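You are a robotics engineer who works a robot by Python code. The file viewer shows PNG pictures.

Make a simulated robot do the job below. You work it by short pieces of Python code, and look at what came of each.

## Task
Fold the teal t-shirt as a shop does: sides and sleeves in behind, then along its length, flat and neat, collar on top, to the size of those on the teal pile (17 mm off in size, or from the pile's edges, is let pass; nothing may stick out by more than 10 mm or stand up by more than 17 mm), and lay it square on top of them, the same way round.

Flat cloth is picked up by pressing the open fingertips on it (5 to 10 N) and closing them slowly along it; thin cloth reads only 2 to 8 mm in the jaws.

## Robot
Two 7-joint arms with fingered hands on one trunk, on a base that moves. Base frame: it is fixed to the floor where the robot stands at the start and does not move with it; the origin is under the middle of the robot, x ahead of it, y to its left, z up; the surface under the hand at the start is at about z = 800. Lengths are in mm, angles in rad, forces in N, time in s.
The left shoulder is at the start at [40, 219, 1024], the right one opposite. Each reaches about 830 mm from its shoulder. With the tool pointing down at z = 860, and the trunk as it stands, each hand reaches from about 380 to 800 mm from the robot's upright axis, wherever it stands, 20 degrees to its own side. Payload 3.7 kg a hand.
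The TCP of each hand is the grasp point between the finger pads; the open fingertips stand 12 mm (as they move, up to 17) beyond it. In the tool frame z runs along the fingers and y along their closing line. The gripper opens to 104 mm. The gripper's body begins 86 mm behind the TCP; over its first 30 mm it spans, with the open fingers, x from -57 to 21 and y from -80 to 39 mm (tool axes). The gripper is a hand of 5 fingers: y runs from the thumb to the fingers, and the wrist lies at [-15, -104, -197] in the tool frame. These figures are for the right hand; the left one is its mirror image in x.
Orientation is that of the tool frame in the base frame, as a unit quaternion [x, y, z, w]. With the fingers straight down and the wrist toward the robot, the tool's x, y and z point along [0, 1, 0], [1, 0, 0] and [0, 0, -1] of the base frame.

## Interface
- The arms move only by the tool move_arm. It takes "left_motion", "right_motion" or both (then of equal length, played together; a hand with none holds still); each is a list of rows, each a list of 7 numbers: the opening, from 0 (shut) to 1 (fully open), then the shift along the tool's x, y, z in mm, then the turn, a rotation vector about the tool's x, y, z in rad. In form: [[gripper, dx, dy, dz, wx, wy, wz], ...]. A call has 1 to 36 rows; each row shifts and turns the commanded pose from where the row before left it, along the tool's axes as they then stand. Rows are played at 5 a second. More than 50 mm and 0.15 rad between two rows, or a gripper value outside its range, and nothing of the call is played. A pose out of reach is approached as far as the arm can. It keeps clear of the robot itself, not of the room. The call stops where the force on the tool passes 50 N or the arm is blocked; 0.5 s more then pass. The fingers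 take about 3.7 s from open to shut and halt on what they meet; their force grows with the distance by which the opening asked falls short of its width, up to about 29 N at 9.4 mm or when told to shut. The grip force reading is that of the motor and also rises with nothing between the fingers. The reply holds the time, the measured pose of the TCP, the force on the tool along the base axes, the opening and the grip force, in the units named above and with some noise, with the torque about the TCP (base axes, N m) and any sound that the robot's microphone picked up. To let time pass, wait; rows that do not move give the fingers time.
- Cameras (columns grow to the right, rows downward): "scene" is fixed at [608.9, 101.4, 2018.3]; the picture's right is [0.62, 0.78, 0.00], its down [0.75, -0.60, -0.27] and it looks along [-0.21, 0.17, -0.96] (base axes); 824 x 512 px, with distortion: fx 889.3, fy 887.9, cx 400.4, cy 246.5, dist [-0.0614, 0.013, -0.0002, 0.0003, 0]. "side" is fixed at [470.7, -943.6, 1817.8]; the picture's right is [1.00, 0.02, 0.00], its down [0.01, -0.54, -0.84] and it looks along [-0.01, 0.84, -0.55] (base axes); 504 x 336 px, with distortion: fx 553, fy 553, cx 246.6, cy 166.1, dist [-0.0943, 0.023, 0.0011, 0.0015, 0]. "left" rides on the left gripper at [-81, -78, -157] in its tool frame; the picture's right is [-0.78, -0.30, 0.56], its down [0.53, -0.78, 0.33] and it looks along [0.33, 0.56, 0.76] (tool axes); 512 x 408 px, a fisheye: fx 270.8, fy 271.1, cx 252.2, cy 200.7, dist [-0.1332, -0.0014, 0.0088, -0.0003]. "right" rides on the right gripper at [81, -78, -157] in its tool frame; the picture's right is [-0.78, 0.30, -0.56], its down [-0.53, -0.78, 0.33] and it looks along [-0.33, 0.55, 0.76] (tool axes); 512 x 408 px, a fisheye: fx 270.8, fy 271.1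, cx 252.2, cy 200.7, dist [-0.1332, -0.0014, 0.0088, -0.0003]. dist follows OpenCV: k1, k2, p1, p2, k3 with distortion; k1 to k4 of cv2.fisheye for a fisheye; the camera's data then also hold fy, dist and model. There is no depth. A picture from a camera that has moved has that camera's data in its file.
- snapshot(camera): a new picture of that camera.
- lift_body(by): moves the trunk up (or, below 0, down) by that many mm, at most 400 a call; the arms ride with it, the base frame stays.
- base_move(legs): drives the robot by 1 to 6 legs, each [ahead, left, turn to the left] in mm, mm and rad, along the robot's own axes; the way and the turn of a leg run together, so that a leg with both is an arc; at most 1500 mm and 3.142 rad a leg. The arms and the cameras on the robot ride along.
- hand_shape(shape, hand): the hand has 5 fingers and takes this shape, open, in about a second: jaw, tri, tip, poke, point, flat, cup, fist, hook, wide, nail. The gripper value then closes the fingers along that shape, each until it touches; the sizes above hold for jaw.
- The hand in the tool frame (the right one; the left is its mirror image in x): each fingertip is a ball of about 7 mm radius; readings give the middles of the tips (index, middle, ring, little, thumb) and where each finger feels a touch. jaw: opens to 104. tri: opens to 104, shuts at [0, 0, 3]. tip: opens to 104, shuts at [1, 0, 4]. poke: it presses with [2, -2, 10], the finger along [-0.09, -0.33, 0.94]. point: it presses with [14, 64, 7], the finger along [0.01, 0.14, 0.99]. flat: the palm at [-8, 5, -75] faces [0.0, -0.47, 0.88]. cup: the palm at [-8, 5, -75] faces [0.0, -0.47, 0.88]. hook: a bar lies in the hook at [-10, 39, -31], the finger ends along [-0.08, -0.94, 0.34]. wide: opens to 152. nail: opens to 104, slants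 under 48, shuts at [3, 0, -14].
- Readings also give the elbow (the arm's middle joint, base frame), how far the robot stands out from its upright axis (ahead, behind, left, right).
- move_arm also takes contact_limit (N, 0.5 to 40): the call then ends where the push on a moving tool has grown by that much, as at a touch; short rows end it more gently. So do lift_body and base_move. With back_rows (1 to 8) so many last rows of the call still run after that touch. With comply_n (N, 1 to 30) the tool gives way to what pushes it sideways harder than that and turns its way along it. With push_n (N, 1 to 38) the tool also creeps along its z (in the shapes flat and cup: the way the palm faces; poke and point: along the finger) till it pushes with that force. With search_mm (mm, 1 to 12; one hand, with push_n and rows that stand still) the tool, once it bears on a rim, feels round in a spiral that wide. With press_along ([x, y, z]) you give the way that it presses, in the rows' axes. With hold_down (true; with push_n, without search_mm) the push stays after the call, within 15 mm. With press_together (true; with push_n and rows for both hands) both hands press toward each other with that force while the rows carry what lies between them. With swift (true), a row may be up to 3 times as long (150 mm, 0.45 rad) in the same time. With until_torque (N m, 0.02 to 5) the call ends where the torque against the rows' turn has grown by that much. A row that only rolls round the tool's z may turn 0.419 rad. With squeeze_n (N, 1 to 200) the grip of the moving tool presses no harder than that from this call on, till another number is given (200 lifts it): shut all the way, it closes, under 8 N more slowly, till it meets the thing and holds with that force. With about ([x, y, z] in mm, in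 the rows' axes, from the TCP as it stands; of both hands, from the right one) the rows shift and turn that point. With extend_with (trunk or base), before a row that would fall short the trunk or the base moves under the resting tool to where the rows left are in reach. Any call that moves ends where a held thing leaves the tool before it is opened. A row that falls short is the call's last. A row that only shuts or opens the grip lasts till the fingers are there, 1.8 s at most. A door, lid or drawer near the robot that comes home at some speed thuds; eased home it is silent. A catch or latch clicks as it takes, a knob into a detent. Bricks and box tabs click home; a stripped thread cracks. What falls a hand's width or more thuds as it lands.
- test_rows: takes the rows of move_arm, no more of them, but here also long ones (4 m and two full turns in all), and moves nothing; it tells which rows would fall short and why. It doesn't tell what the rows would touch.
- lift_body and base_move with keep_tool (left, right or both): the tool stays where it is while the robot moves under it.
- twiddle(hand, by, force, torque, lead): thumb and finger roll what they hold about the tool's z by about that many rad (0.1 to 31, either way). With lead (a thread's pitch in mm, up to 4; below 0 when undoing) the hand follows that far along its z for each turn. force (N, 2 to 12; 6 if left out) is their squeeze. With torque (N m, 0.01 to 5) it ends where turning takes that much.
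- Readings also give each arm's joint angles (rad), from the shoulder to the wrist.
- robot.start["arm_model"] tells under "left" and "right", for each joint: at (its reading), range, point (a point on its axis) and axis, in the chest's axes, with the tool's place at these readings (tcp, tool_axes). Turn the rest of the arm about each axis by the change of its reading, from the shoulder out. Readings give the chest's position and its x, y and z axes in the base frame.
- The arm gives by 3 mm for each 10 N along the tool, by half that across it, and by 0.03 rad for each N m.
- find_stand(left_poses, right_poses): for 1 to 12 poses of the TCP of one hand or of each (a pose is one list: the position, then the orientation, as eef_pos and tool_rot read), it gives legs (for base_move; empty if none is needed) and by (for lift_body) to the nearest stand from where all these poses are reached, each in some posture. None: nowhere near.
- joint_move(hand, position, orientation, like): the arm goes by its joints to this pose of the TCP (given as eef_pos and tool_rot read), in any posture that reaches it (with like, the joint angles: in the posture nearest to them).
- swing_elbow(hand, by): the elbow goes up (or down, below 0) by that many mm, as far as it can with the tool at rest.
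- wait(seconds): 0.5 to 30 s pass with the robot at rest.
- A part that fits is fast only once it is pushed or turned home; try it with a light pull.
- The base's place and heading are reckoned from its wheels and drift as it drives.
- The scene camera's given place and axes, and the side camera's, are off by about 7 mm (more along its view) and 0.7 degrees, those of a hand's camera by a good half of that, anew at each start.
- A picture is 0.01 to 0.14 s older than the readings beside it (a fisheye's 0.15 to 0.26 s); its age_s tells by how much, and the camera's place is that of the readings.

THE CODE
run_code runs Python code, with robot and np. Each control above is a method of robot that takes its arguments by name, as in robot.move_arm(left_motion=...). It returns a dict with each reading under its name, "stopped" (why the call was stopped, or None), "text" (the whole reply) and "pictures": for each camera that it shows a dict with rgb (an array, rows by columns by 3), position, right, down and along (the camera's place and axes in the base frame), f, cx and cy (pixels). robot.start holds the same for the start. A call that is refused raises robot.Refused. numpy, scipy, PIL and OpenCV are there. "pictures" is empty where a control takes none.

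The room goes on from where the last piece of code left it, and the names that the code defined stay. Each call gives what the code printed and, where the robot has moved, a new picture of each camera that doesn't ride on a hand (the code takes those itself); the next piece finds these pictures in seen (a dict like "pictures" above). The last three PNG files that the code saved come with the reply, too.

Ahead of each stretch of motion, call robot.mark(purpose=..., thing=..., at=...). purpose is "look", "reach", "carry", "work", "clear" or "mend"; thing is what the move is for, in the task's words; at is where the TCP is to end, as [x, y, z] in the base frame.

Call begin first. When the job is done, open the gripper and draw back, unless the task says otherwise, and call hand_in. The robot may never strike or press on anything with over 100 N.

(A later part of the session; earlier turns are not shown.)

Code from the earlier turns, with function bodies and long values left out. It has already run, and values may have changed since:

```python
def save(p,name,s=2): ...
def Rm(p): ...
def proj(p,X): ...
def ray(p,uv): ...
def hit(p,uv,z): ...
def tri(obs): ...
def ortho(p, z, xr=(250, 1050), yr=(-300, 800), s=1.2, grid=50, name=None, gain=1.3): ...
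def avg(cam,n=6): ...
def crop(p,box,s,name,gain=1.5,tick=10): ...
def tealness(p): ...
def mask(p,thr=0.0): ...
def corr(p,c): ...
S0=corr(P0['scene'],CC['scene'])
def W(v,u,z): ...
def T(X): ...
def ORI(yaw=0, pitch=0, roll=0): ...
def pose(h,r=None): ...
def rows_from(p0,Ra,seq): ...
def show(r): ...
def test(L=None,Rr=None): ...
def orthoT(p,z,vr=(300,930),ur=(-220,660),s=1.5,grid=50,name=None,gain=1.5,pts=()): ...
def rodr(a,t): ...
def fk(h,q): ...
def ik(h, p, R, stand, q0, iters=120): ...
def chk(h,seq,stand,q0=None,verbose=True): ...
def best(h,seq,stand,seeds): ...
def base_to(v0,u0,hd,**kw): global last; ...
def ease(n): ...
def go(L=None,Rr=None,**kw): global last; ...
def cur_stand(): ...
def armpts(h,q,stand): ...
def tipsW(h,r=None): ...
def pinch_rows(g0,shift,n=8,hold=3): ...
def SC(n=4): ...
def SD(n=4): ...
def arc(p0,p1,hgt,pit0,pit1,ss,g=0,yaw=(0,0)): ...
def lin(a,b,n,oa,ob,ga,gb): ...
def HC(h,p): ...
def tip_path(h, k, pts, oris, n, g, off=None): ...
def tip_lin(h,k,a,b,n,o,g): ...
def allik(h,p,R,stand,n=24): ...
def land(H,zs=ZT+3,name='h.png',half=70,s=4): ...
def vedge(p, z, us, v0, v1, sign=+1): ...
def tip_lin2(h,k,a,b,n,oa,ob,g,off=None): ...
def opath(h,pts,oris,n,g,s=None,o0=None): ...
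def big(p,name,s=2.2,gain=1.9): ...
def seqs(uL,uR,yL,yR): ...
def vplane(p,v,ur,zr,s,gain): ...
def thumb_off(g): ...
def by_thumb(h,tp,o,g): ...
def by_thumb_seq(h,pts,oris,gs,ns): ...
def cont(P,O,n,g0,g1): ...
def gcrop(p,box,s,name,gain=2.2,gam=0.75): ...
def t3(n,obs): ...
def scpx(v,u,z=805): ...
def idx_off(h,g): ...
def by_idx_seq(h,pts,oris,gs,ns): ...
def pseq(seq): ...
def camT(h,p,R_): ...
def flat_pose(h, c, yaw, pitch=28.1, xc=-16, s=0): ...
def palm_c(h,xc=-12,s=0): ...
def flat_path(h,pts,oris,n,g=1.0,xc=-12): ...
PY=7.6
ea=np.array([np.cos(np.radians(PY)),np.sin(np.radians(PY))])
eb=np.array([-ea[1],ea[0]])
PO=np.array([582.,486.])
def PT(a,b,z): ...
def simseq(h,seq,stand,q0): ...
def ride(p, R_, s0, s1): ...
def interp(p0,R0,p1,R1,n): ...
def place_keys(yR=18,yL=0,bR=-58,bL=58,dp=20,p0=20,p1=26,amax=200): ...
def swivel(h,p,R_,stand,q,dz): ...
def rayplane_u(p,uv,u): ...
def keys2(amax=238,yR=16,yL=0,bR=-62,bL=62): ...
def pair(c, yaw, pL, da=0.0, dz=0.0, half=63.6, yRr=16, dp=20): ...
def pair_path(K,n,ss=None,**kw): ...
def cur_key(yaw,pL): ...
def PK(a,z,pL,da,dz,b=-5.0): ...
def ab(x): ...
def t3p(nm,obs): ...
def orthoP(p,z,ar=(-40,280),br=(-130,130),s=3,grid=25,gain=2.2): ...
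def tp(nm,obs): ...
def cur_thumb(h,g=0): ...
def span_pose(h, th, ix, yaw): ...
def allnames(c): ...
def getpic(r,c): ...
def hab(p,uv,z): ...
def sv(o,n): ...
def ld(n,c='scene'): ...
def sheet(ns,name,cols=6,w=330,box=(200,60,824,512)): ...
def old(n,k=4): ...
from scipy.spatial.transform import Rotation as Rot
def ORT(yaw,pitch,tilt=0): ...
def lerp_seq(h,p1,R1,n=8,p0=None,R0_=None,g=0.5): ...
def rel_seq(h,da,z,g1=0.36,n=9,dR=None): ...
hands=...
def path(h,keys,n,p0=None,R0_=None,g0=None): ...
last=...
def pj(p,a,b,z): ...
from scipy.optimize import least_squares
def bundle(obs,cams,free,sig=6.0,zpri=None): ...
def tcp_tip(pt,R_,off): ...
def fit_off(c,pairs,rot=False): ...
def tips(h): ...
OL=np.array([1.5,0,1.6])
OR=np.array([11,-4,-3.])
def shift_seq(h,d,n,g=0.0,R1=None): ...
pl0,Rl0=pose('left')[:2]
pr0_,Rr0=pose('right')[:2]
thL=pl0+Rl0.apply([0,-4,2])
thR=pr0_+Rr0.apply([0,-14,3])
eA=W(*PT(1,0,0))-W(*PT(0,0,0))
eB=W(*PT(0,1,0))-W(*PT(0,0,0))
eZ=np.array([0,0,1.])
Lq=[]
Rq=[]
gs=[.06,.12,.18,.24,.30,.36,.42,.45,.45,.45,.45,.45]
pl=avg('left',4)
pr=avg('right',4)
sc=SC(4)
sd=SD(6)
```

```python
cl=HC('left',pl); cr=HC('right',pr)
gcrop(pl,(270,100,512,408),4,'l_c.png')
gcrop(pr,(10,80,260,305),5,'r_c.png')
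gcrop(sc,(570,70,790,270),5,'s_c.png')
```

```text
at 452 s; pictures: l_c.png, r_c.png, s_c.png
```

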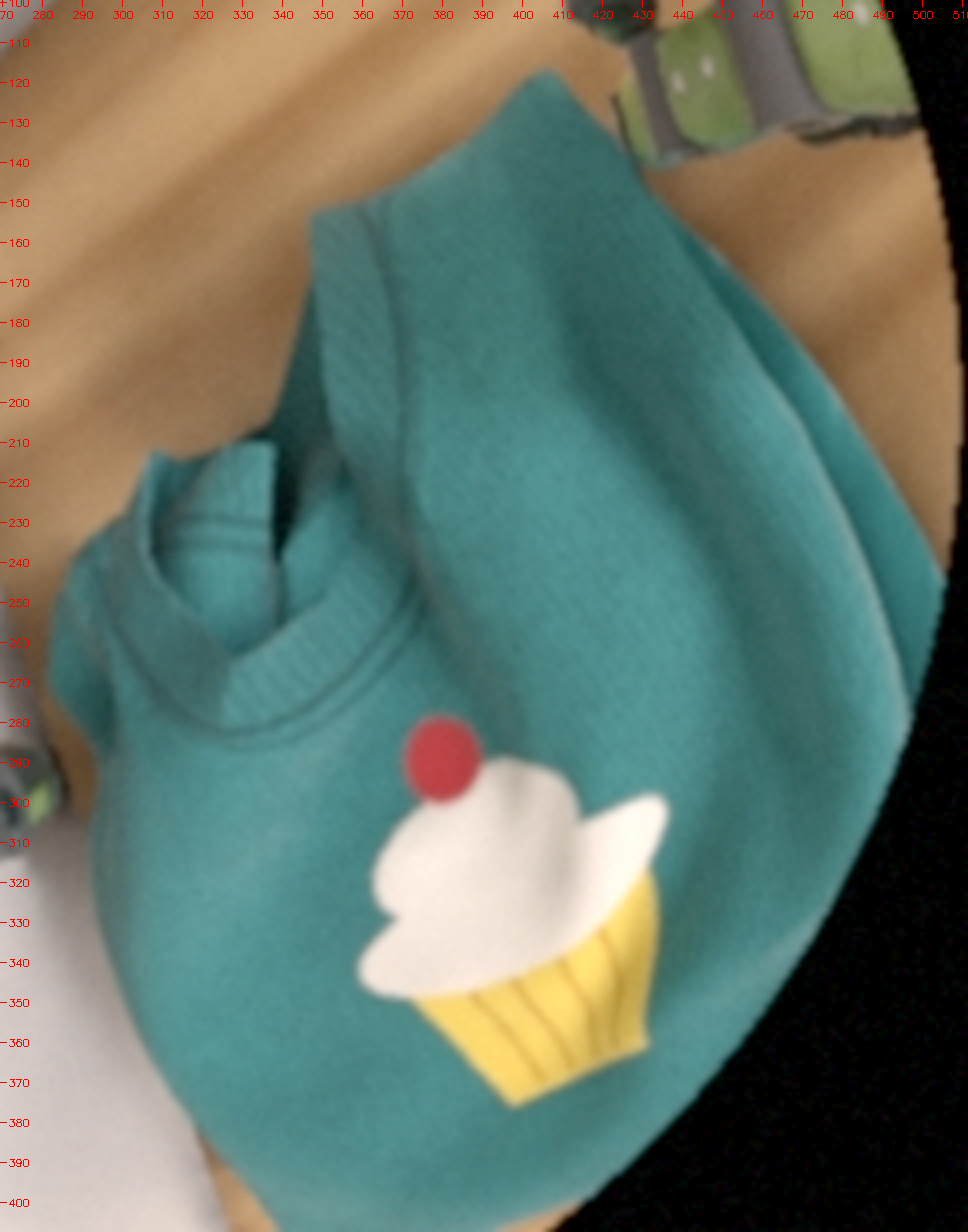

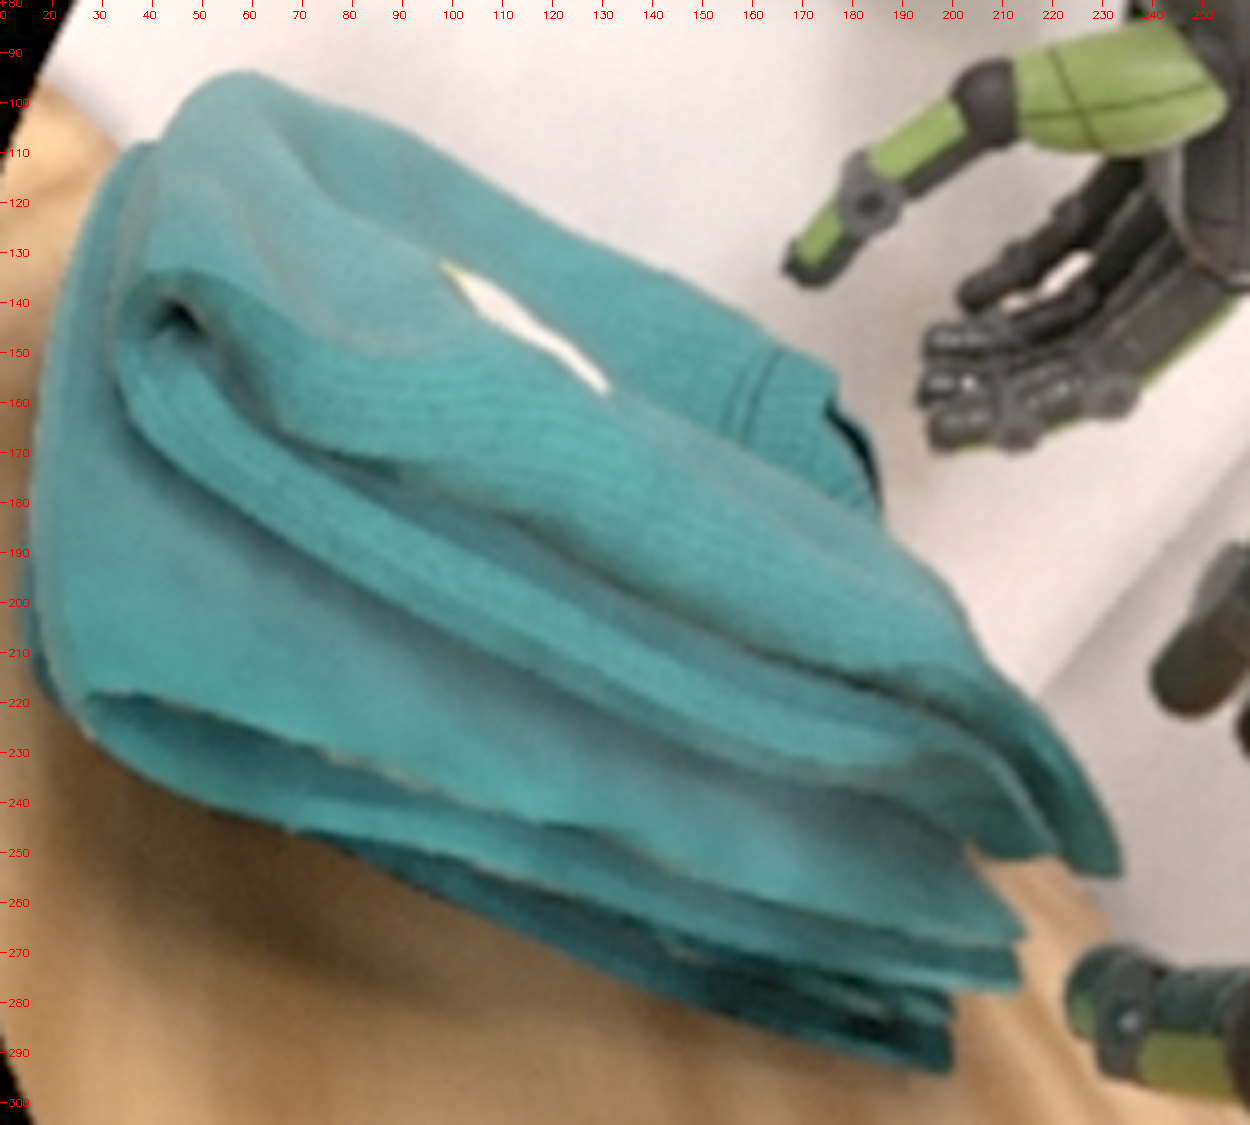

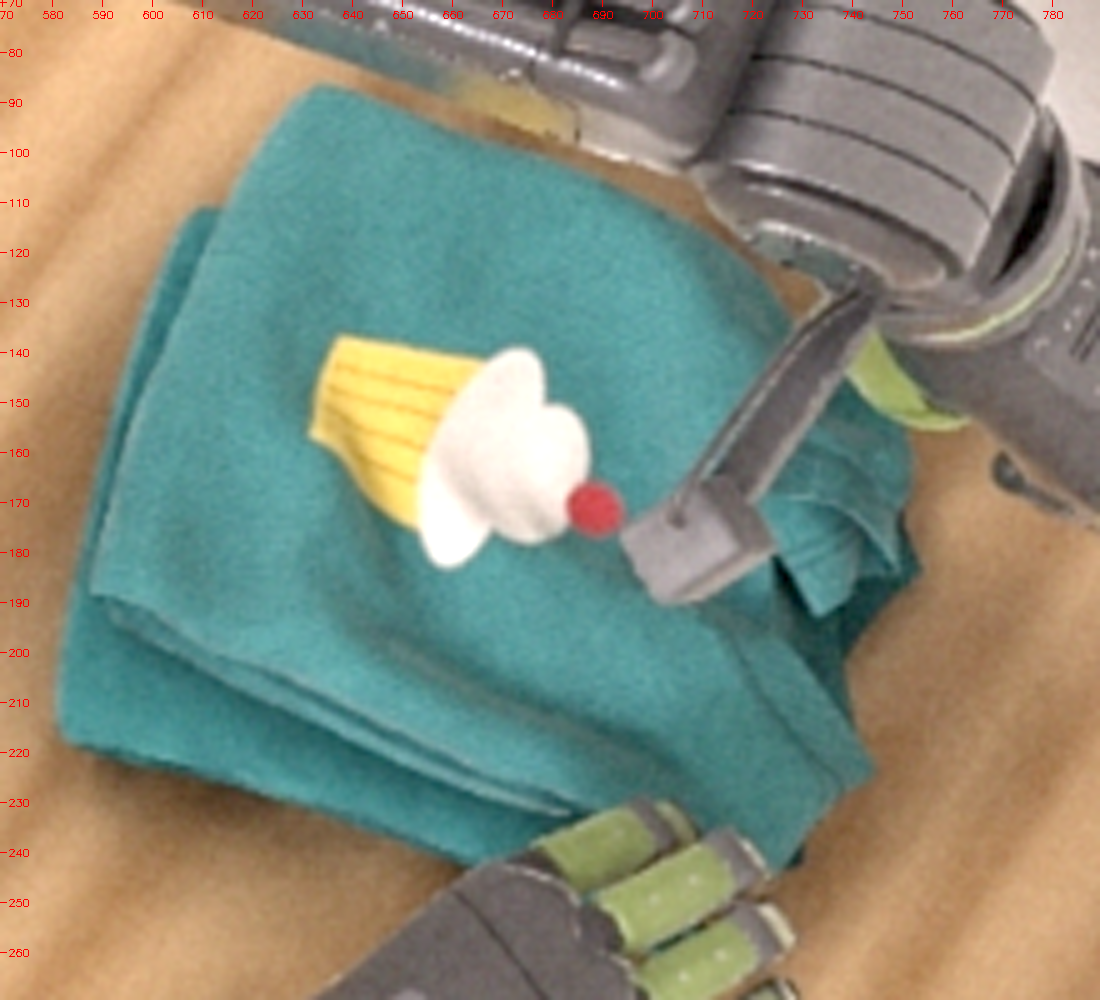

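```python
def shifted(c,d):
    cc=dict(c); cc['position']=np.array(c['position'],float)+d[0]*eA+d[1]*eB+d[2]*eZ; return cc
cl2=shifted(cl,(-1.5,0,-1.6)); cr2=shifted(cr,(-10,2,3))
tp('cherry',[(sc,(688.5,171.3)),(cl2,(380,289)),(sd,(270.5,142.3))])
tp('neck R',[(sc,(744.5,224)),(cl2,(348,152.5))])
tp('neck L',[(sc,(749,184)),(cl2,(307.5,212.5))])
tp('back fold',[(sc,(733.5,193)),(cl2,(338,210))])
tp('front V',[(cl2,(326,266)),(cr2,(176.5,154))])
tp('front V seam',[(cl2,(322,285)),(cr2,(164,149.5))])
tp('sh R',[(cl2,(407,117)),(cr2,(233.5,254))])
tp('cream R',[(sc,(659,183)),(cl2,(435,299))])
tp('cream L',[(sc,(674.5,139.5)),(cl2,(360,344))])
tp('cup BL',[(sc,(637,137)),(cl2,(398,376))])
tp('cup BR',[(sc,(631.5,156.5)),(cl2,(431,361))])
tp('pile NR',[(sc,(582,217.5)),(cr2,(27,219))])
for z in (845,855,865): print('shL',hab(cl2,(282,268),z),'hemR',hab(cr2,(221,250),z-10))
for uv in [(90,106),(125,127),(150,139),(120,153),(150,167),(185,186)]:
    print(uv,[ (b,np.round(ab(T(np.array(cr2['position'])+0*eA)),0)) for b in ()], end=' ')
    X1=np.array(hit(cr2,uv,700)).reshape(-1) if False else None
def ray(c,uv):
    def f(x):
        d=np.array(c['along'])+x[0]*np.array(c['right'])+x[1]*np.array(c['down'])
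        return np.array(proj(c,np.array(c['position'])+200*d/np.linalg.norm(d))).reshape(-1)-np.array(uv)
    x=least_squares(f,[0,0]).x; d=np.array(c['along'])+x[0]*np.array(c['right'])+x[1]*np.array(c['down']); return d/np.linalg.norm(d)
def hitb(c,uv,b):
    d=ray(c,uv); o=np.array(c['position'],float); b0=ab(T(o))[1]; return ab(T(o+d*(b-b0)/(d@eB)))
print()
for uv in [(58,94),(90,106),(125,127),(150,139)]: print(uv,hitb(cr2,uv,40),hitb(cr2,uv,80))
for uv in [(110,148),(130,158),(150,167),(185,186)]: print(uv,hitb(cr2,uv,-30))
```

```text
cherry abz [112.4   6.3 854.9] [[0.4, 0.3], [0.1, 0.7], [-0.0, 0.0]]
neck R abz [211.9 -26.1 846.3] [[-0.6, 0.4], [-1.1, 0.1]]
neck L abz [194.3  26.7 857.5] [[-0.0, 0.3], [-0.3, 0.4]]
back fold abz [179.8   4.7 855.6] [[-0.3, 0.5], [-1.0, 0.4]]
front V abz [146.4  17.1 884.7] [[0.2, -1.5], [-0.6, -0.7]]
front V seam abz [138.4  30.4 879.2] [[0.3, -1.8], [-0.6, -0.9]]
sh R abz [192.8 -84.5 853.9] [[-0.0, -1.8], [-1.3, -0.6]]
cream R abz [ 81.7 -28.5 854.4] [[0.0, -0.1], [0.2, -0.3]]
cream L abz [ 77.4  48.  843.9] [[0.5, -0.3], [1.0, -0.2]]
cup BL abz [ 27.9  27.1 843.4] [[0.4, -0.6], [1.1, -0.6]]
cup BR abz [ 32.   -9.  852.9] [[0.2, -0.3], [0.5, -0.5]]
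pile NR abz [   8.7 -115.4  830.1] [[0.4, 0.3], [-0.9, -0.7]]
shL [176.3  86.3 845. ] hemR [236.7 -41.4 835. ]
shL [173.1  77.5 855. ] hemR [202.1 -66.1 845. ]
shL [169.8  68.7 865. ] hemR [167.6 -90.9 855. ]
(90, 106) [] (125, 127) [] (150, 139) [] (120, 153) [] (150, 167) [] (185, 186) [] 
(58, 94) [ -2.8  40.  855.8] [ -2.2  80.  848. ]
(90, 106) [ 39.6  40.  866.1] [ 46.8  80.  859.9]
(125, 127) [ 88.9  40.  871.2] [103.8  80.  865.8]
(150, 139) [122.5  40.  877.4] [142.7  80.  873. ]
(110, 148) [ 63.3 -30.  861.2]
(130, 158) [ 83.6 -30.  863.8]
(150, 167) [104.1 -30.  867.2]
(185, 186) [146.2 -30.  871. ]
at 452 s; pictures: none, as the robot has not moved
```

```python
gR=0.6; RRr=ORT(80,50,-8)
OR2=np.array([8,-5,-2.])
def thk(a,b,z,g=gR,R_=None):
    R_=RRr if R_ is None else R_
    return (tcp_tip(PT(*(np.array([a,b,z])+OR2)),R_,thumb_off(g)),R_,g)
Rq=path('right',[thk(100,-142,840,0.5),thk(42,-140,823),thk(36,-126,820)],12)
o=simseq('right',Rq,cur_stand(),np.array(last['right_joint angles'])); print([round(float(x[1]),1) for x in o],np.round(o[-1][3]),np.round(o[-1][4]))
Rq2=path('right',[thk(29.5,-99,820)],6,p0=Rq[-1][0],R0_=Rq[-1][1],g0=gR)
robot.mark(purpose='mend',thing='teal pile',at=[float(x) for x in Rq2[-1][0]])
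r=go(None,Rq+Rq2)
print(tips('right')-OR2, [l for l in last['text'].split('\n') if 'touch' in l])
sc=SC(4); sd=SD(4); pr=avg('right',3)
sv(orthoP(sc,836,ar=(-70,260),br=(-160,140)),'or7.png')
gcrop(pr,(60,60,400,360),3,'r_c.png')
```

```text
[0.2, 0.0, 0.0, 0.0, 0.0, 0.0, 0.0, 0.0, 0.0, 0.0, 0.1, 0.1] [ 502. -105.  920.] [596. 172. 897.]
left vuz [752.9 566.1 899.2] F [0.0, 0.3, 0.7] open 46.4 grip 0.0 elbow [ 394.  453. 1061.] q [1.309, 0.246, -0.742, 0.634, 0.485, -1.244, -0.096]
right vuz [636.5 410.6 849.4] F [0.2, 0.1, -0.7] open 62.7 grip 0.0 elbow [493. -82. 917.] q [0.817, 0.176, -1.189, 1.318, 0.126, -0.044, 0.586]
t 456.0 stopped None base [129.1, 115.9, 0.596] chest [126.9, 120.5, 1126.7]
[[ 39.9 -48.5 877.7]
 [ 55.4 -55.9 879.6]
 [ 67.4 -64.9 883.3]
 [ 79.1 -76.5 894.9]
 [ 30.4 -98.8 818.8]] ['right_touch: [-, -, -, -, [3.6, -34.3, 6.5]]']
at 456 s; pictures: scene, side, or7.png, r_c.png
```

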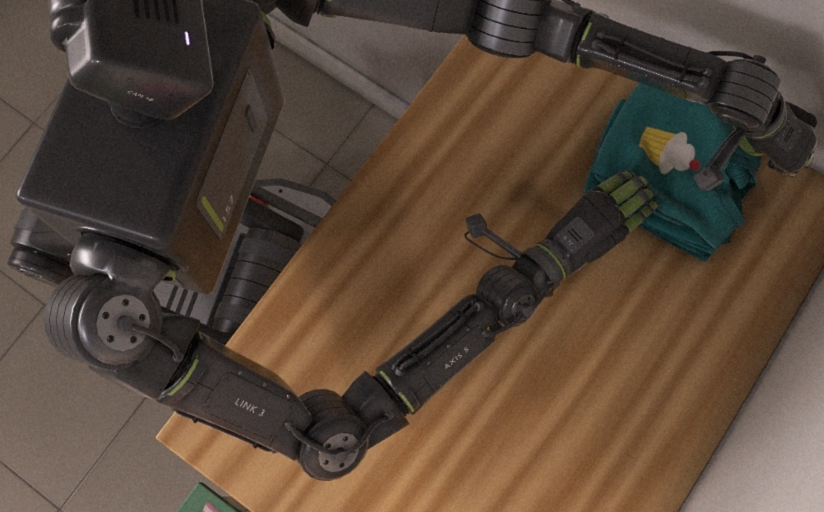

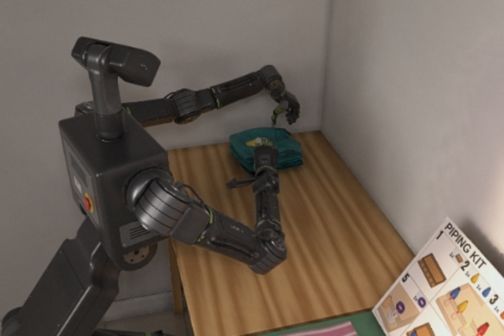

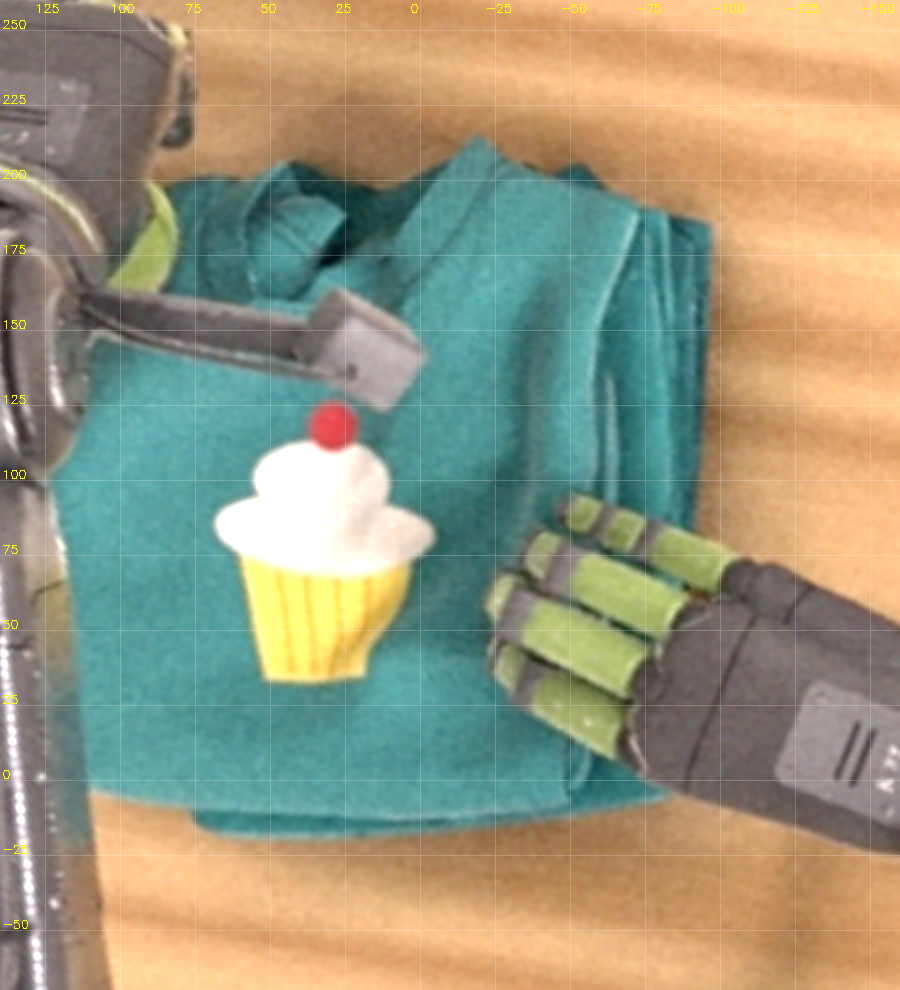

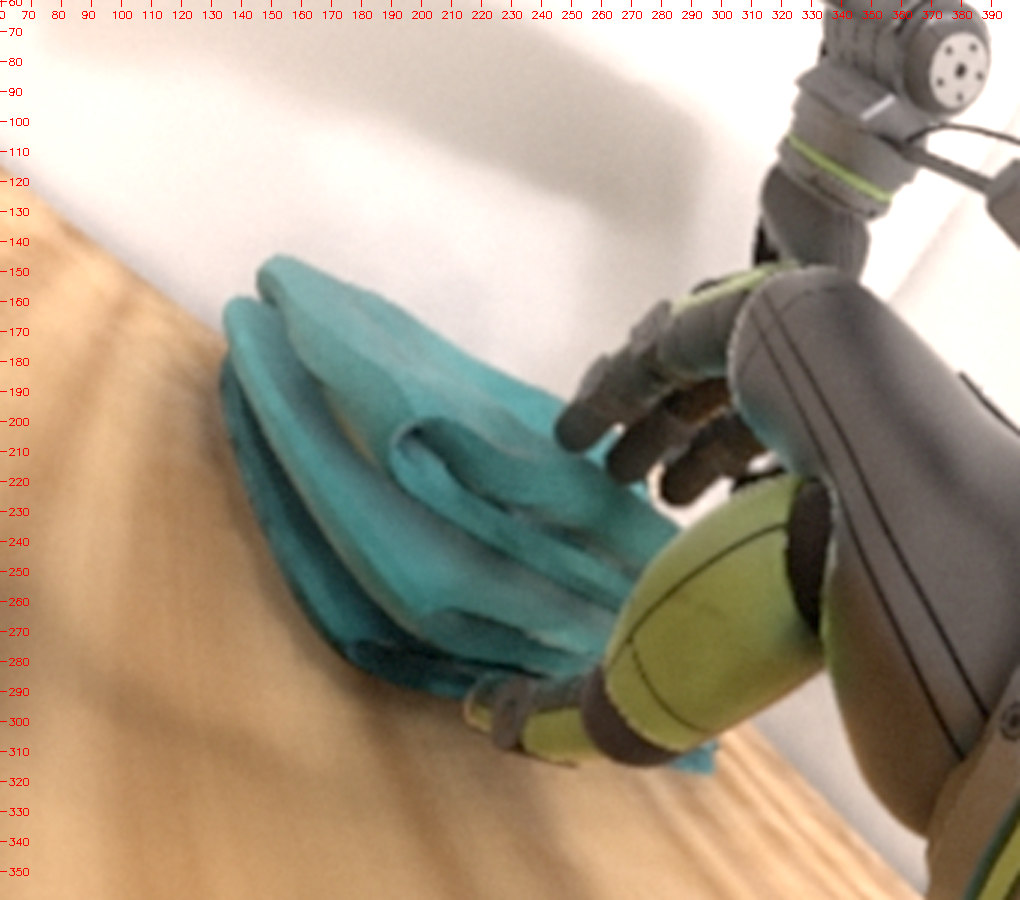

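```python
PO0=np.array(PO,float).copy(); PY0=PY; ea0=np.array(ea).copy(); eb0=np.array(eb).copy()
print(PO0,PY0,ea0,eb0)
def setframe(da,db,dth):
    global PO,PY,ea,eb,eA,eB
    PO=PO0+da*ea0+db*eb0; PY=PY0+dth; t=np.radians(PY)
    ea=np.array([np.cos(t),np.sin(t)]); eb=np.array([-np.sin(t),np.cos(t)])
    eA=W(*PT(1,0,0))-W(*PT(0,0,0)); eB=W(*PT(0,1,0))-W(*PT(0,0,0))
import cv2
def teal(o):
    o=np.array(o).astype(float); return ((o[...,1]-o[...,0])>8)
setframe(0,0,0)
o0=np.array(orthoP(S0,836,ar=(-70,260),br=(-160,140)))
m0=teal(o0).astype(np.uint8); m0=cv2.morphologyEx(m0,cv2.MORPH_CLOSE,np.ones((9,9)))
cs,_=cv2.findContours(m0,cv2.RETR_EXTERNAL,cv2.CHAIN_APPROX_NONE); pile_c=max(cs,key=len)
def overlay(p,z=836,name='ov.png',ar=(-70,260),br=(-160,140)):
    o=np.array(orthoP(p,z,ar=ar,br=br)).copy(); c=pile_c.copy()
    c[...,0]+=int(round((br[1]-140)*3+0.4*3*(z-836))); c[...,1]+=int(round((ar[1]-260)*3+0.2*3*(z-836)))
    cv2.drawContours(o,[c],-1,(255,0,255),1); 
    if name: sv(o,name)
    return o
setframe(-9,-8,3.2); print(PO,PY,PT(0,0,0),ab(PT(10,20,0)))
overlay(sc)
qr=np.array(last['right_joint angles']); st=cur_stand()
for yw,pit in [(25,45),(35,45),(45,45),(35,35)]:
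    R_=ORT(yw,pit,0)
    ks=[(PT(-20,-110,880),ORT(60,48,-4),0.5),(PT(-25,-45,860),R_,0.45),(PT(0,-35,855),R_,0.1),(PT(5,-72,855),R_,0.0)]
    o=simseq('right',path('right',ks,20),st,qr); print(yw,pit,round(max(x[1] for x in o),1),round(max(x[2] for x in o),3),np.round(o[-1][0],2),np.round(o[-1][3]),np.round(o[-1][4]))
```

```text
[582. 486.] 7.6 [0.99121554 0.13225639] [-0.13225639  0.99121554]
[574.13711126 476.87996817] 10.8 [574.13711126 476.87996817   0.        ] [10. 20.  0.]
25 45 0.2 0.0 [ 0.47 -0.25 -1.08  1.4  -0.95 -1.1   1.19] [370.  18. 862.] [405. 303. 921.]
35 45 0.2 0.0 [ 0.31 -0.26 -0.87  1.51 -0.89 -0.77  0.9 ] [331.   6. 843.] [426. 273. 921.]
45 45 0.2 0.0 [ 0.31 -0.2  -0.8   1.57 -0.59 -0.62  0.63] [338. -12. 838.] [452. 246. 921.]
35 35 0.1 0.0 [ 0.43 -0.26 -0.9   1.52 -0.62 -0.99  0.77] [361.  16. 857.] [438. 281. 957.]
at 456 s; pictures: ov.png
```

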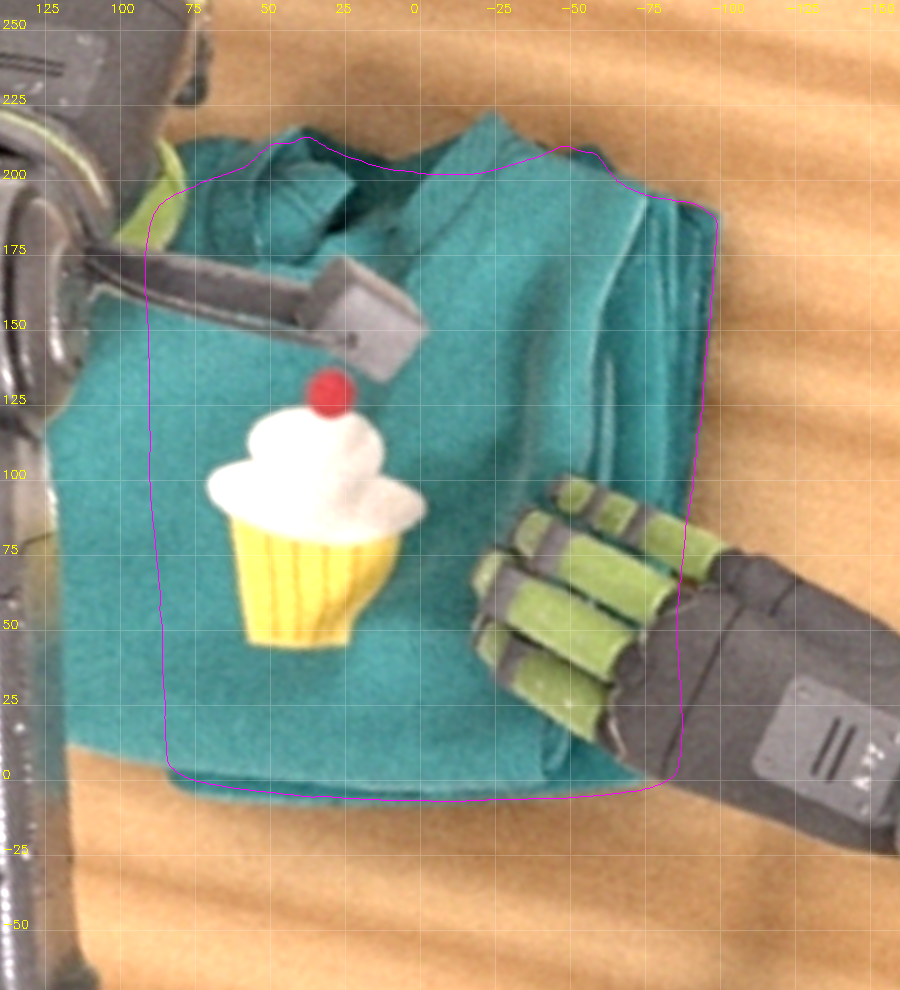

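```python
pr=avg('right',4); cr=HC('right',pr); pl=avg('left',4); cl=HC('left',pl)
print(tips('right')); print(tips('left'))
gcrop(pr,(120,130,310,325),6,'r_c.png')
gcrop(pl,(220,90,512,408),3.4,'l_c.png')
gcrop(sd,(222,100,315,182),11,'d_c.png')
for X in [(-3,-48,853),(2,-84,831),(3,84,831),(2,-84,812),(8,118,850)]: print(X,pj(cr,*X),pj(sd,*X),pj(sc,*X))
```

```text
[[ 54.3 -48.6 875.7]
 [ 69.4 -56.9 877.6]
 [ 80.8 -66.6 881.3]
 [ 91.8 -78.7 892.9]
 [ 42.  -98.3 816.8]]
[[221.   48.8 889.2]
 [223.8  64.4 894.5]
 [224.4  77.9 903.6]
 [230.2  88.4 920.5]
 [161.5  56.4 900.6]]
(-3, -48, 853) [185. 191.] [244.6 159.1] [591.3 171.3]
(2, -84, 831) [190.9 252.7] [250.8 169.9] [582.3 200. ]
(3, 84, 831) [135.3 151.6] [229.5 145.7] [624.2 100.7]
(2, -84, 812) [172.9 274. ] [250.8 174.8] [579.7 204.2]
(8, 118, 850) [143.1 131.9] [226.7 136.2] [638.6  76.9]
at 456 s; pictures: r_c.png, l_c.png, d_c.png
```

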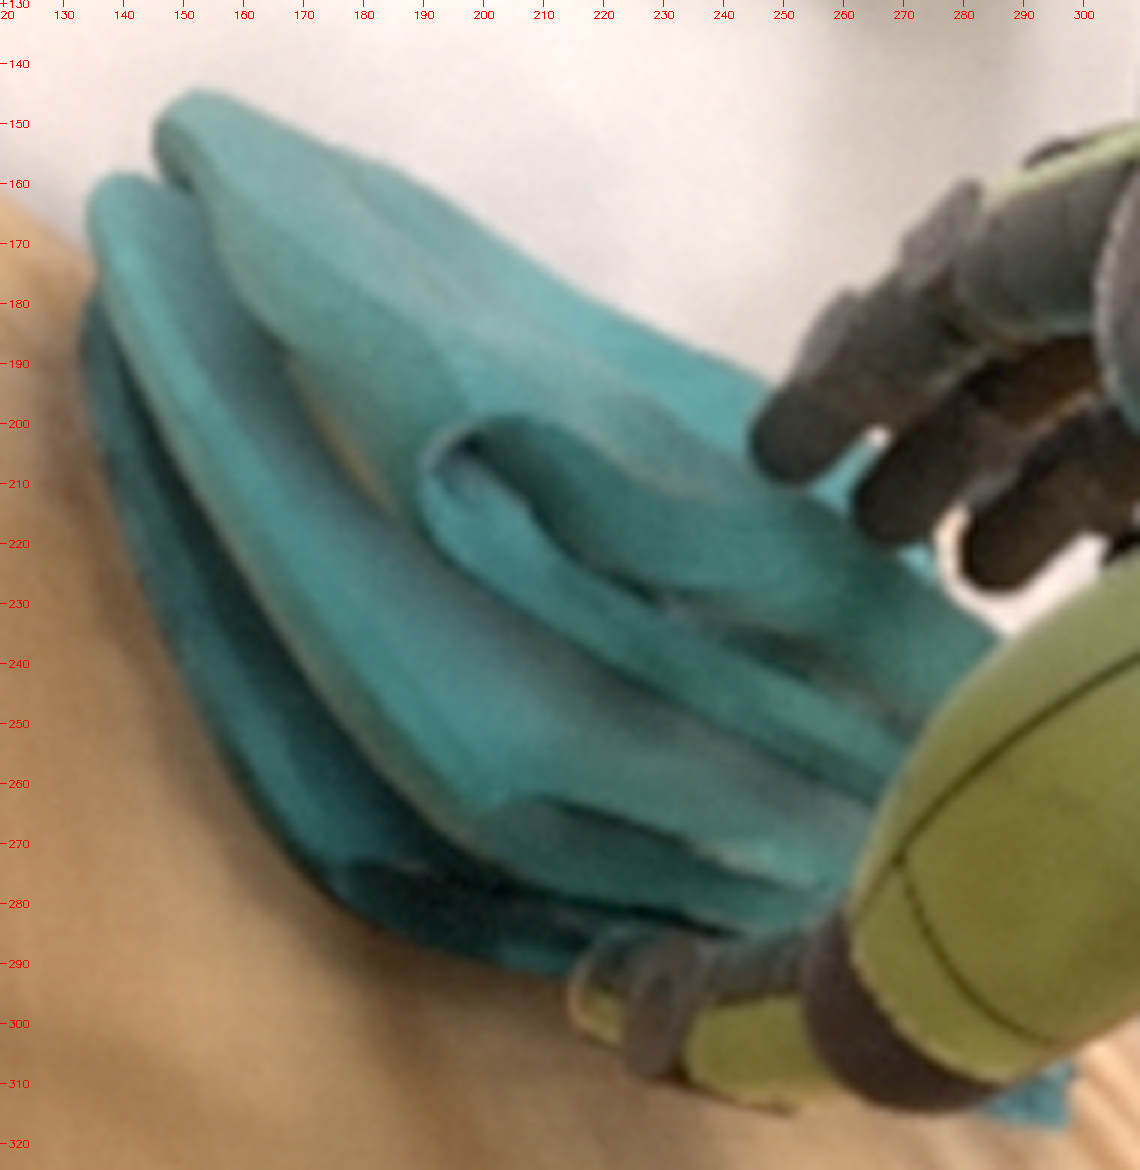

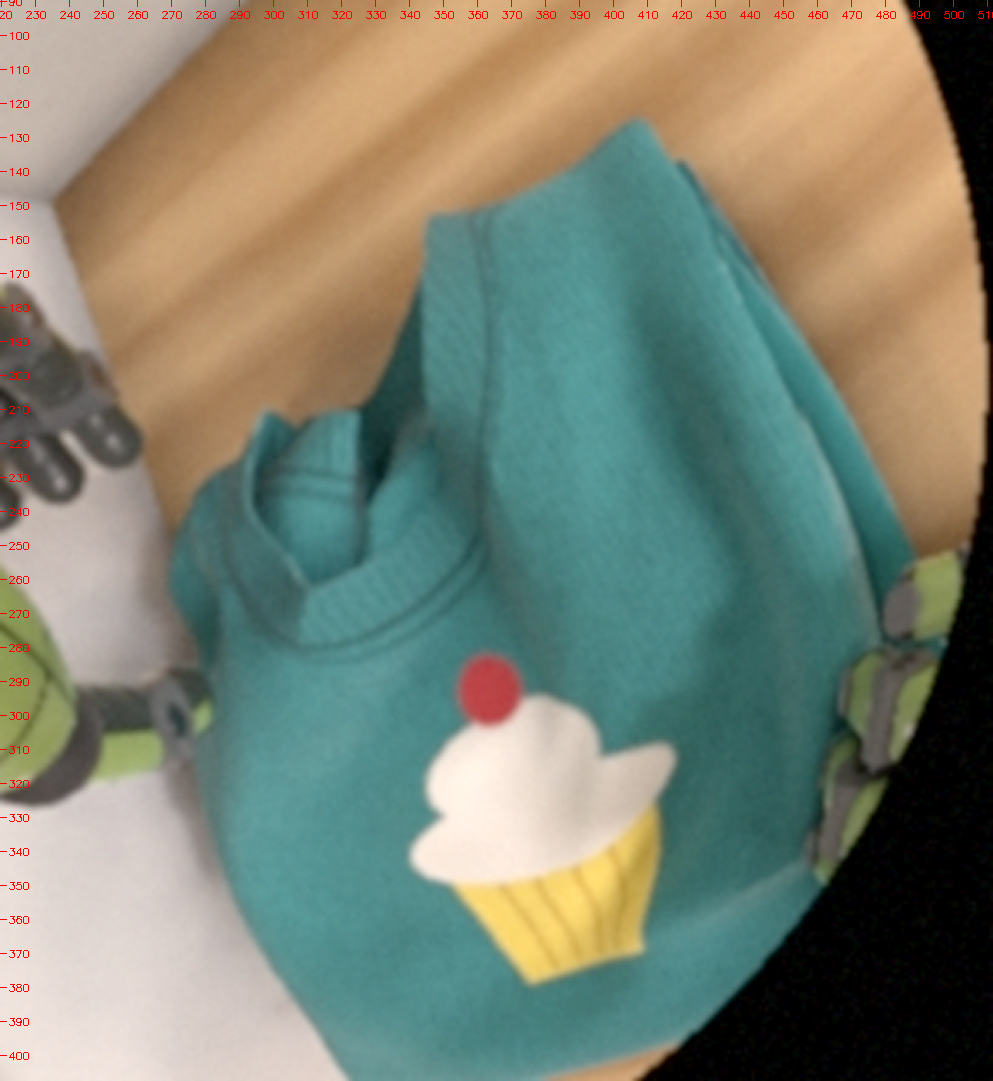

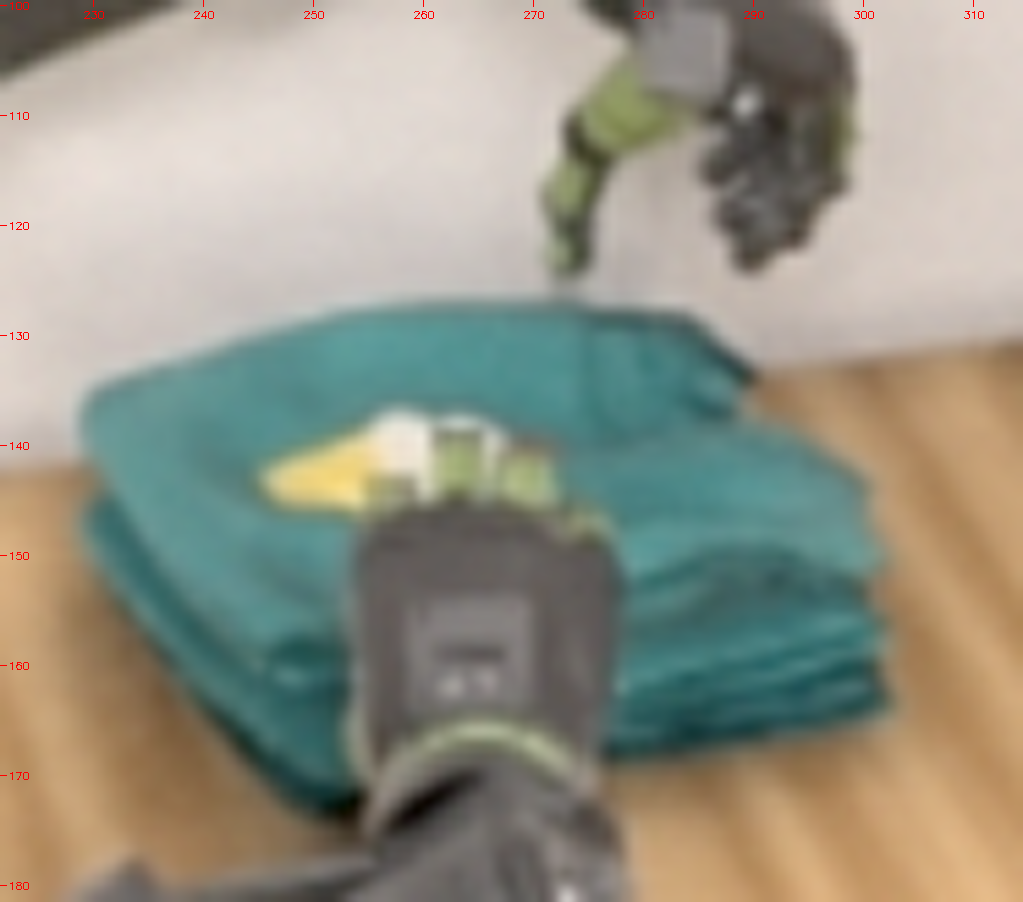

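```python
OR=np.array([8.5,-4,-3.])
def rk(a,b,z,R_,g): return (tcp_tip(PT(*(np.array([a,b,z])+OR)),R_,thumb_off(g)),R_,g)
Ra=ORT(86,15,-6)
ks=[rk(33,-106,826,ORT(81,47,-8),0.57),rk(24,-98,856,ORT(84,32,-7),0.42),rk(13,-70,861,Ra,0.3),rk(12,-65,847,Ra,0.3)]
Rq=path('right',ks,14)
for q in Rq: print(ab(T(q[0]+q[1].apply(thumb_off(q[2]))))-OR, ab(T(q[0]+q[1].apply([-3,7.5+52*q[2],4])))-OR)
o=simseq('right',Rq,cur_stand(),np.array(last['right_joint angles'])); print(round(max(x[1] for x in o),1),np.round(o[-1][0],2),np.round(o[-1][3]),np.round(o[-1][4]))
print(ab(camT('right',Rq[-1][0],Rq[-1][1])),ab(camT('left',*pose('left')[:2])))
```

```text
[  32.8 -103.3  823.8] [ 53.6 -56.  879.8]
[  33.  -106.1  827.9] [ 53.4 -58.2 880.2]
[  32.2 -105.8  833.5] [ 52.3 -57.4 881.6]
[  30.6 -104.6  840.3] [ 50.3 -55.9 883.9]
[  28.3 -102.7  847.5] [ 47.4 -54.  886.2]
[  25.7 -100.   853.4] [ 44.  -51.8 887.3]
[ 23.3 -97.2 856.6] [ 40.8 -49.5 885.7]
[ 20.7 -93.  858.4] [ 37.8 -45.8 883.3]
[ 18.3 -87.5 859.8] [ 34.8 -41.  880.8]
[ 16.1 -81.6 860.7] [ 32.1 -36.  878.1]
[ 14.4 -76.  861.1] [ 29.8 -31.4 875.4]
[ 13.3 -71.2 861.1] [ 28.1 -27.8 872.7]
[ 12.5 -67.7 856.6] [ 27.1 -24.6 867.5]
[ 12. -65. 847.] [ 26.6 -21.9 857.9]
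0.1 [ 1.85 -0.28 -2.52  1.16  1.26  0.11  0.96] [ 511.   65. 1195.] [ 592.  284. 1017.]
[ -96.9 -132.5  975. ] [ 124.5  -72.8 1028. ]
at 456 s; pictures: none, as the robot has not moved
```

```python
test(None,Rq)
robot.mark(purpose='mend',thing='teal t-shirt',at=[float(x) for x in Rq[-1][0]])
r=go(None,Rq)
print(tips('right')-OR,[l for l in last['text'].split('\n') if 'touch' in l])
pr=avg('right',4); sc=SC(3)
gcrop(pr,(120,130,380,380),4,'r_c.png')
overlay(sc,852)
```

```text
every row is in reach
right fingertips at the last pose, as now bent (base frame): [[447.0, 625.0, 858.0], [464.0, 629.0, 859.0], [479.0, 630.0, 865.0], [494.0, 633.0, 879.0], [469.0, 554.0, 839.0]]
left vuz [752.9 565.4 899.4] F [0.1, 0.1, 0.6] open 46.4 grip 0.0 elbow [ 394.  452. 1062.] q [1.309, 0.246, -0.742, 0.634, 0.483, -1.244, -0.096]
right vuz [609.2 435.5 856. ] F [0.5, -0.8, 5.0] open 31.2 grip 0.1 elbow [ 511.   60. 1197.] q [1.854, -0.262, -2.496, 1.164, 1.162, 0.096, 1.035]
t 459.3 stopped None base [129.1, 115.8, 0.596] chest [126.8, 120.4, 1127.1]
[[ 18.8 -19.  860.7]
 [ 34.2 -24.7 862.6]
 [ 50.  -29.3 867.1]
 [ 63.5 -34.3 881.7]
 [ 13.7 -62.6 850.3]] ['right_touch: [-, -, -, -, [4.0, -25.2, 11.7]]']
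at 459 s; pictures: scene, side, r_c.png, ov.png
```

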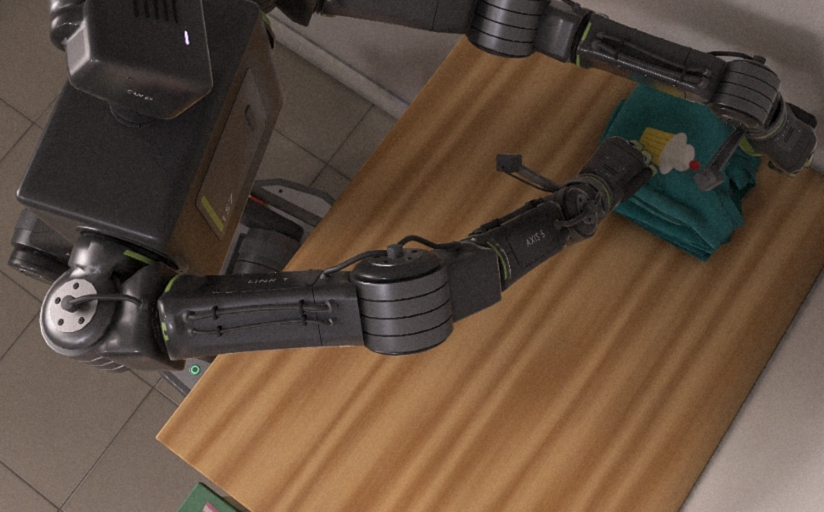

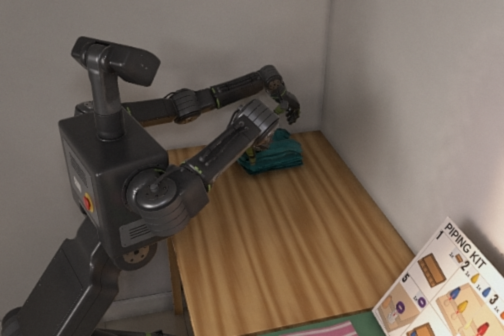

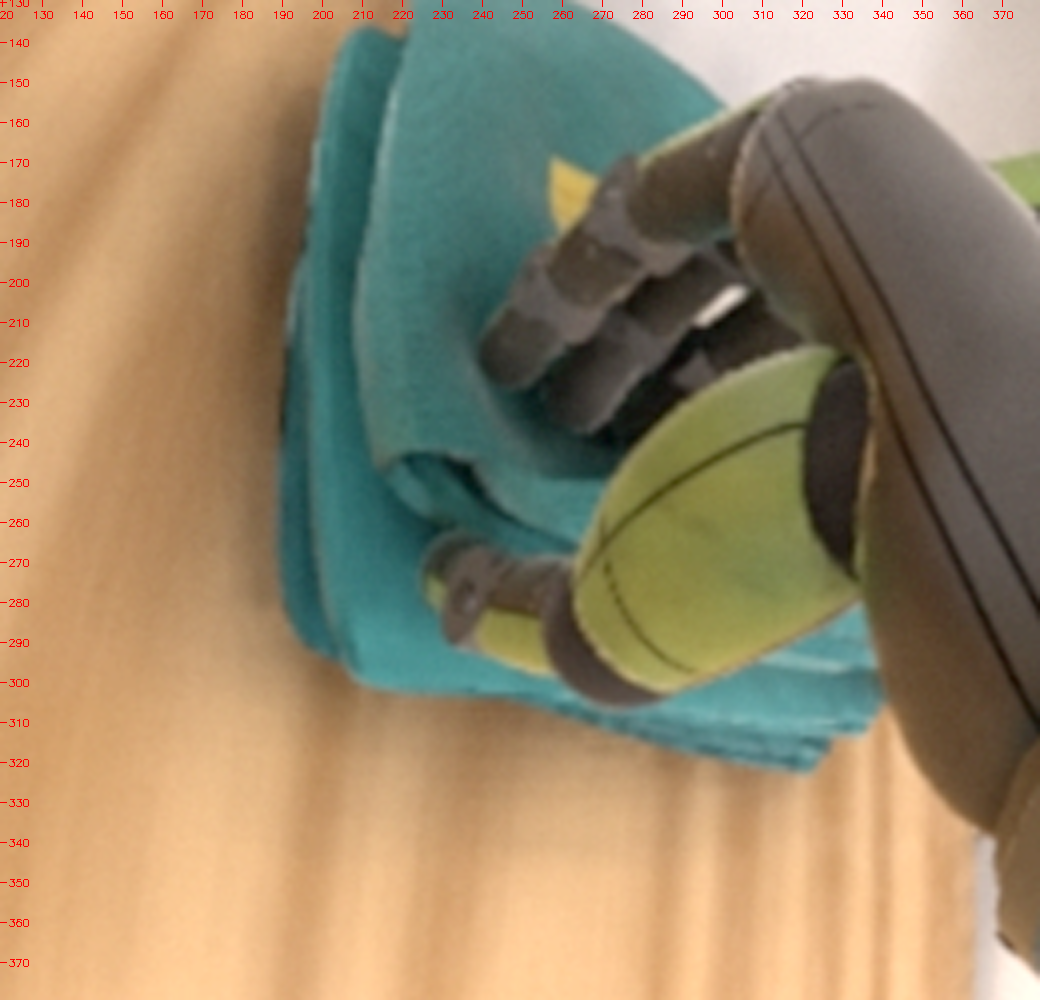

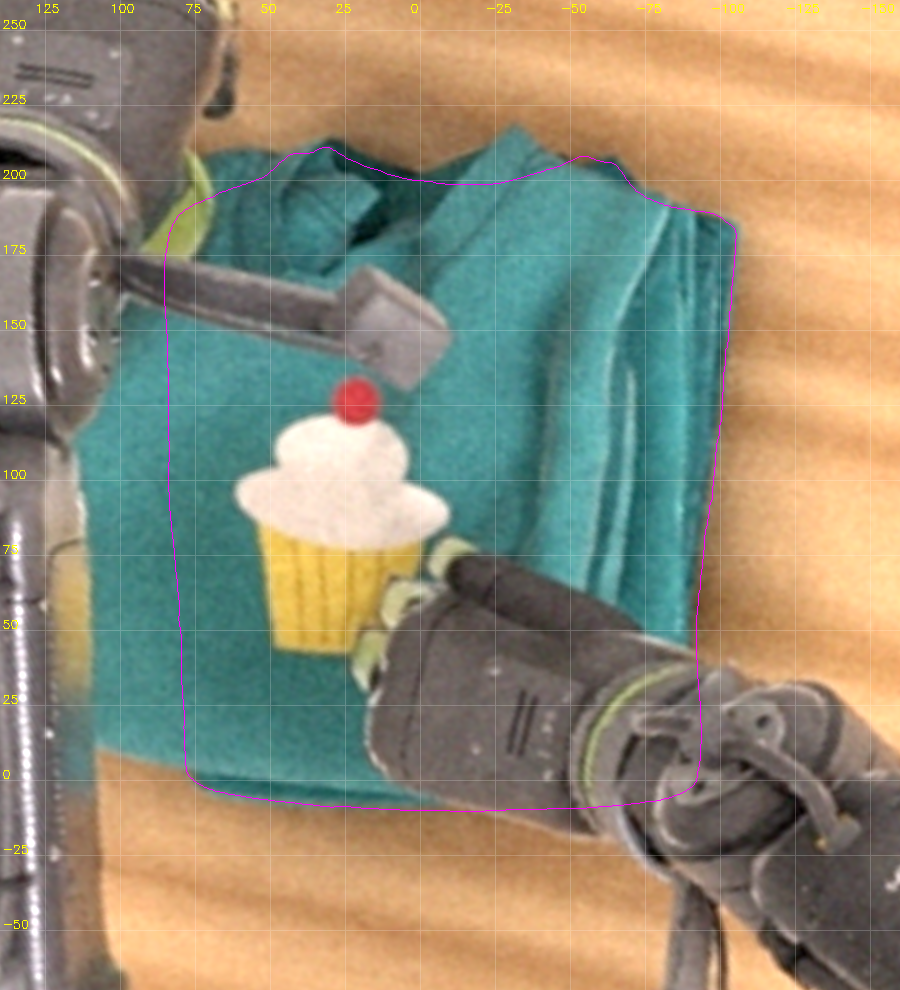

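```python
p0,Rr0=pose('right')[:2]
f0=p0+Rr0.apply([0,23.5,4]); zt=(p0+Rr0.apply([0,-23.5,2.7]))[2]
Rq=[]
for i,g in enumerate([.3,.3,.25,.2,.15,.1,.05,0,0,0]):
    ge=max(g,0.08); half=7.7+52*ge
    p=f0-Rr0.apply([0,half,4]); th=p+Rr0.apply([0,-half,2.7])
    p=p+eZ*(zt+(2.5 if i==0 else 3.5+0.15*i)-th[2])
    Rq.append((p,Rr0,g))
print([ab(T(q[0])) for q in Rq[::3]])
r=go(None,Rq,squeeze_n=20)
print(tips('right')-OR,[l for l in last['text'].split('\n') if 'touch' in l or 'right_fingertips' in l])
pr=avg('right',4); sc=SC(3)
gcrop(pr,(120,130,380,380),4,'r_c.png')
overlay(sc,852);
```

```text
[array([ 26.8, -47.1, 858.4]), array([ 28. , -42.2, 858.6]), array([ 29.5, -36.4, 857.4]), array([ 29.5, -36.4, 857.8])]
left vuz [752.7 565.9 899.4] F [0.2, 0.0, 0.7] open 46.4 grip 0.1 elbow [ 394.  452. 1061.] q [1.311, 0.246, -0.742, 0.634, 0.483, -1.244, -0.096]
right vuz [609.6 446.7 856.5] F [0.7, -1.3, 4.4] open 10.6 grip 20.2 elbow [ 507.   69. 1191.] q [1.836, -0.29, -2.498, 1.105, 0.899, 0.105, 1.311]
t 462.1 stopped None base [129.1, 115.9, 0.596] chest [126.7, 120.5, 1126.7]
[[ 18.3 -19.  858.4]
 [ 34.7 -22.  859.8]
 [ 48.8 -30.6 864.7]
 [ 61.6 -37.1 878.3]
 [ 17.5 -34.3 858.5]] ['right_fingertips: [[6.1, 11.5, 3.6], [-10.6, 13.1, 4.3], [-26.9, 9.7, 0.0], [-42.3, 10.3, -12.4], [2.6, -2.9, 0.0]]']
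at 462 s; pictures: scene, side, r_c.png, ov.png
```

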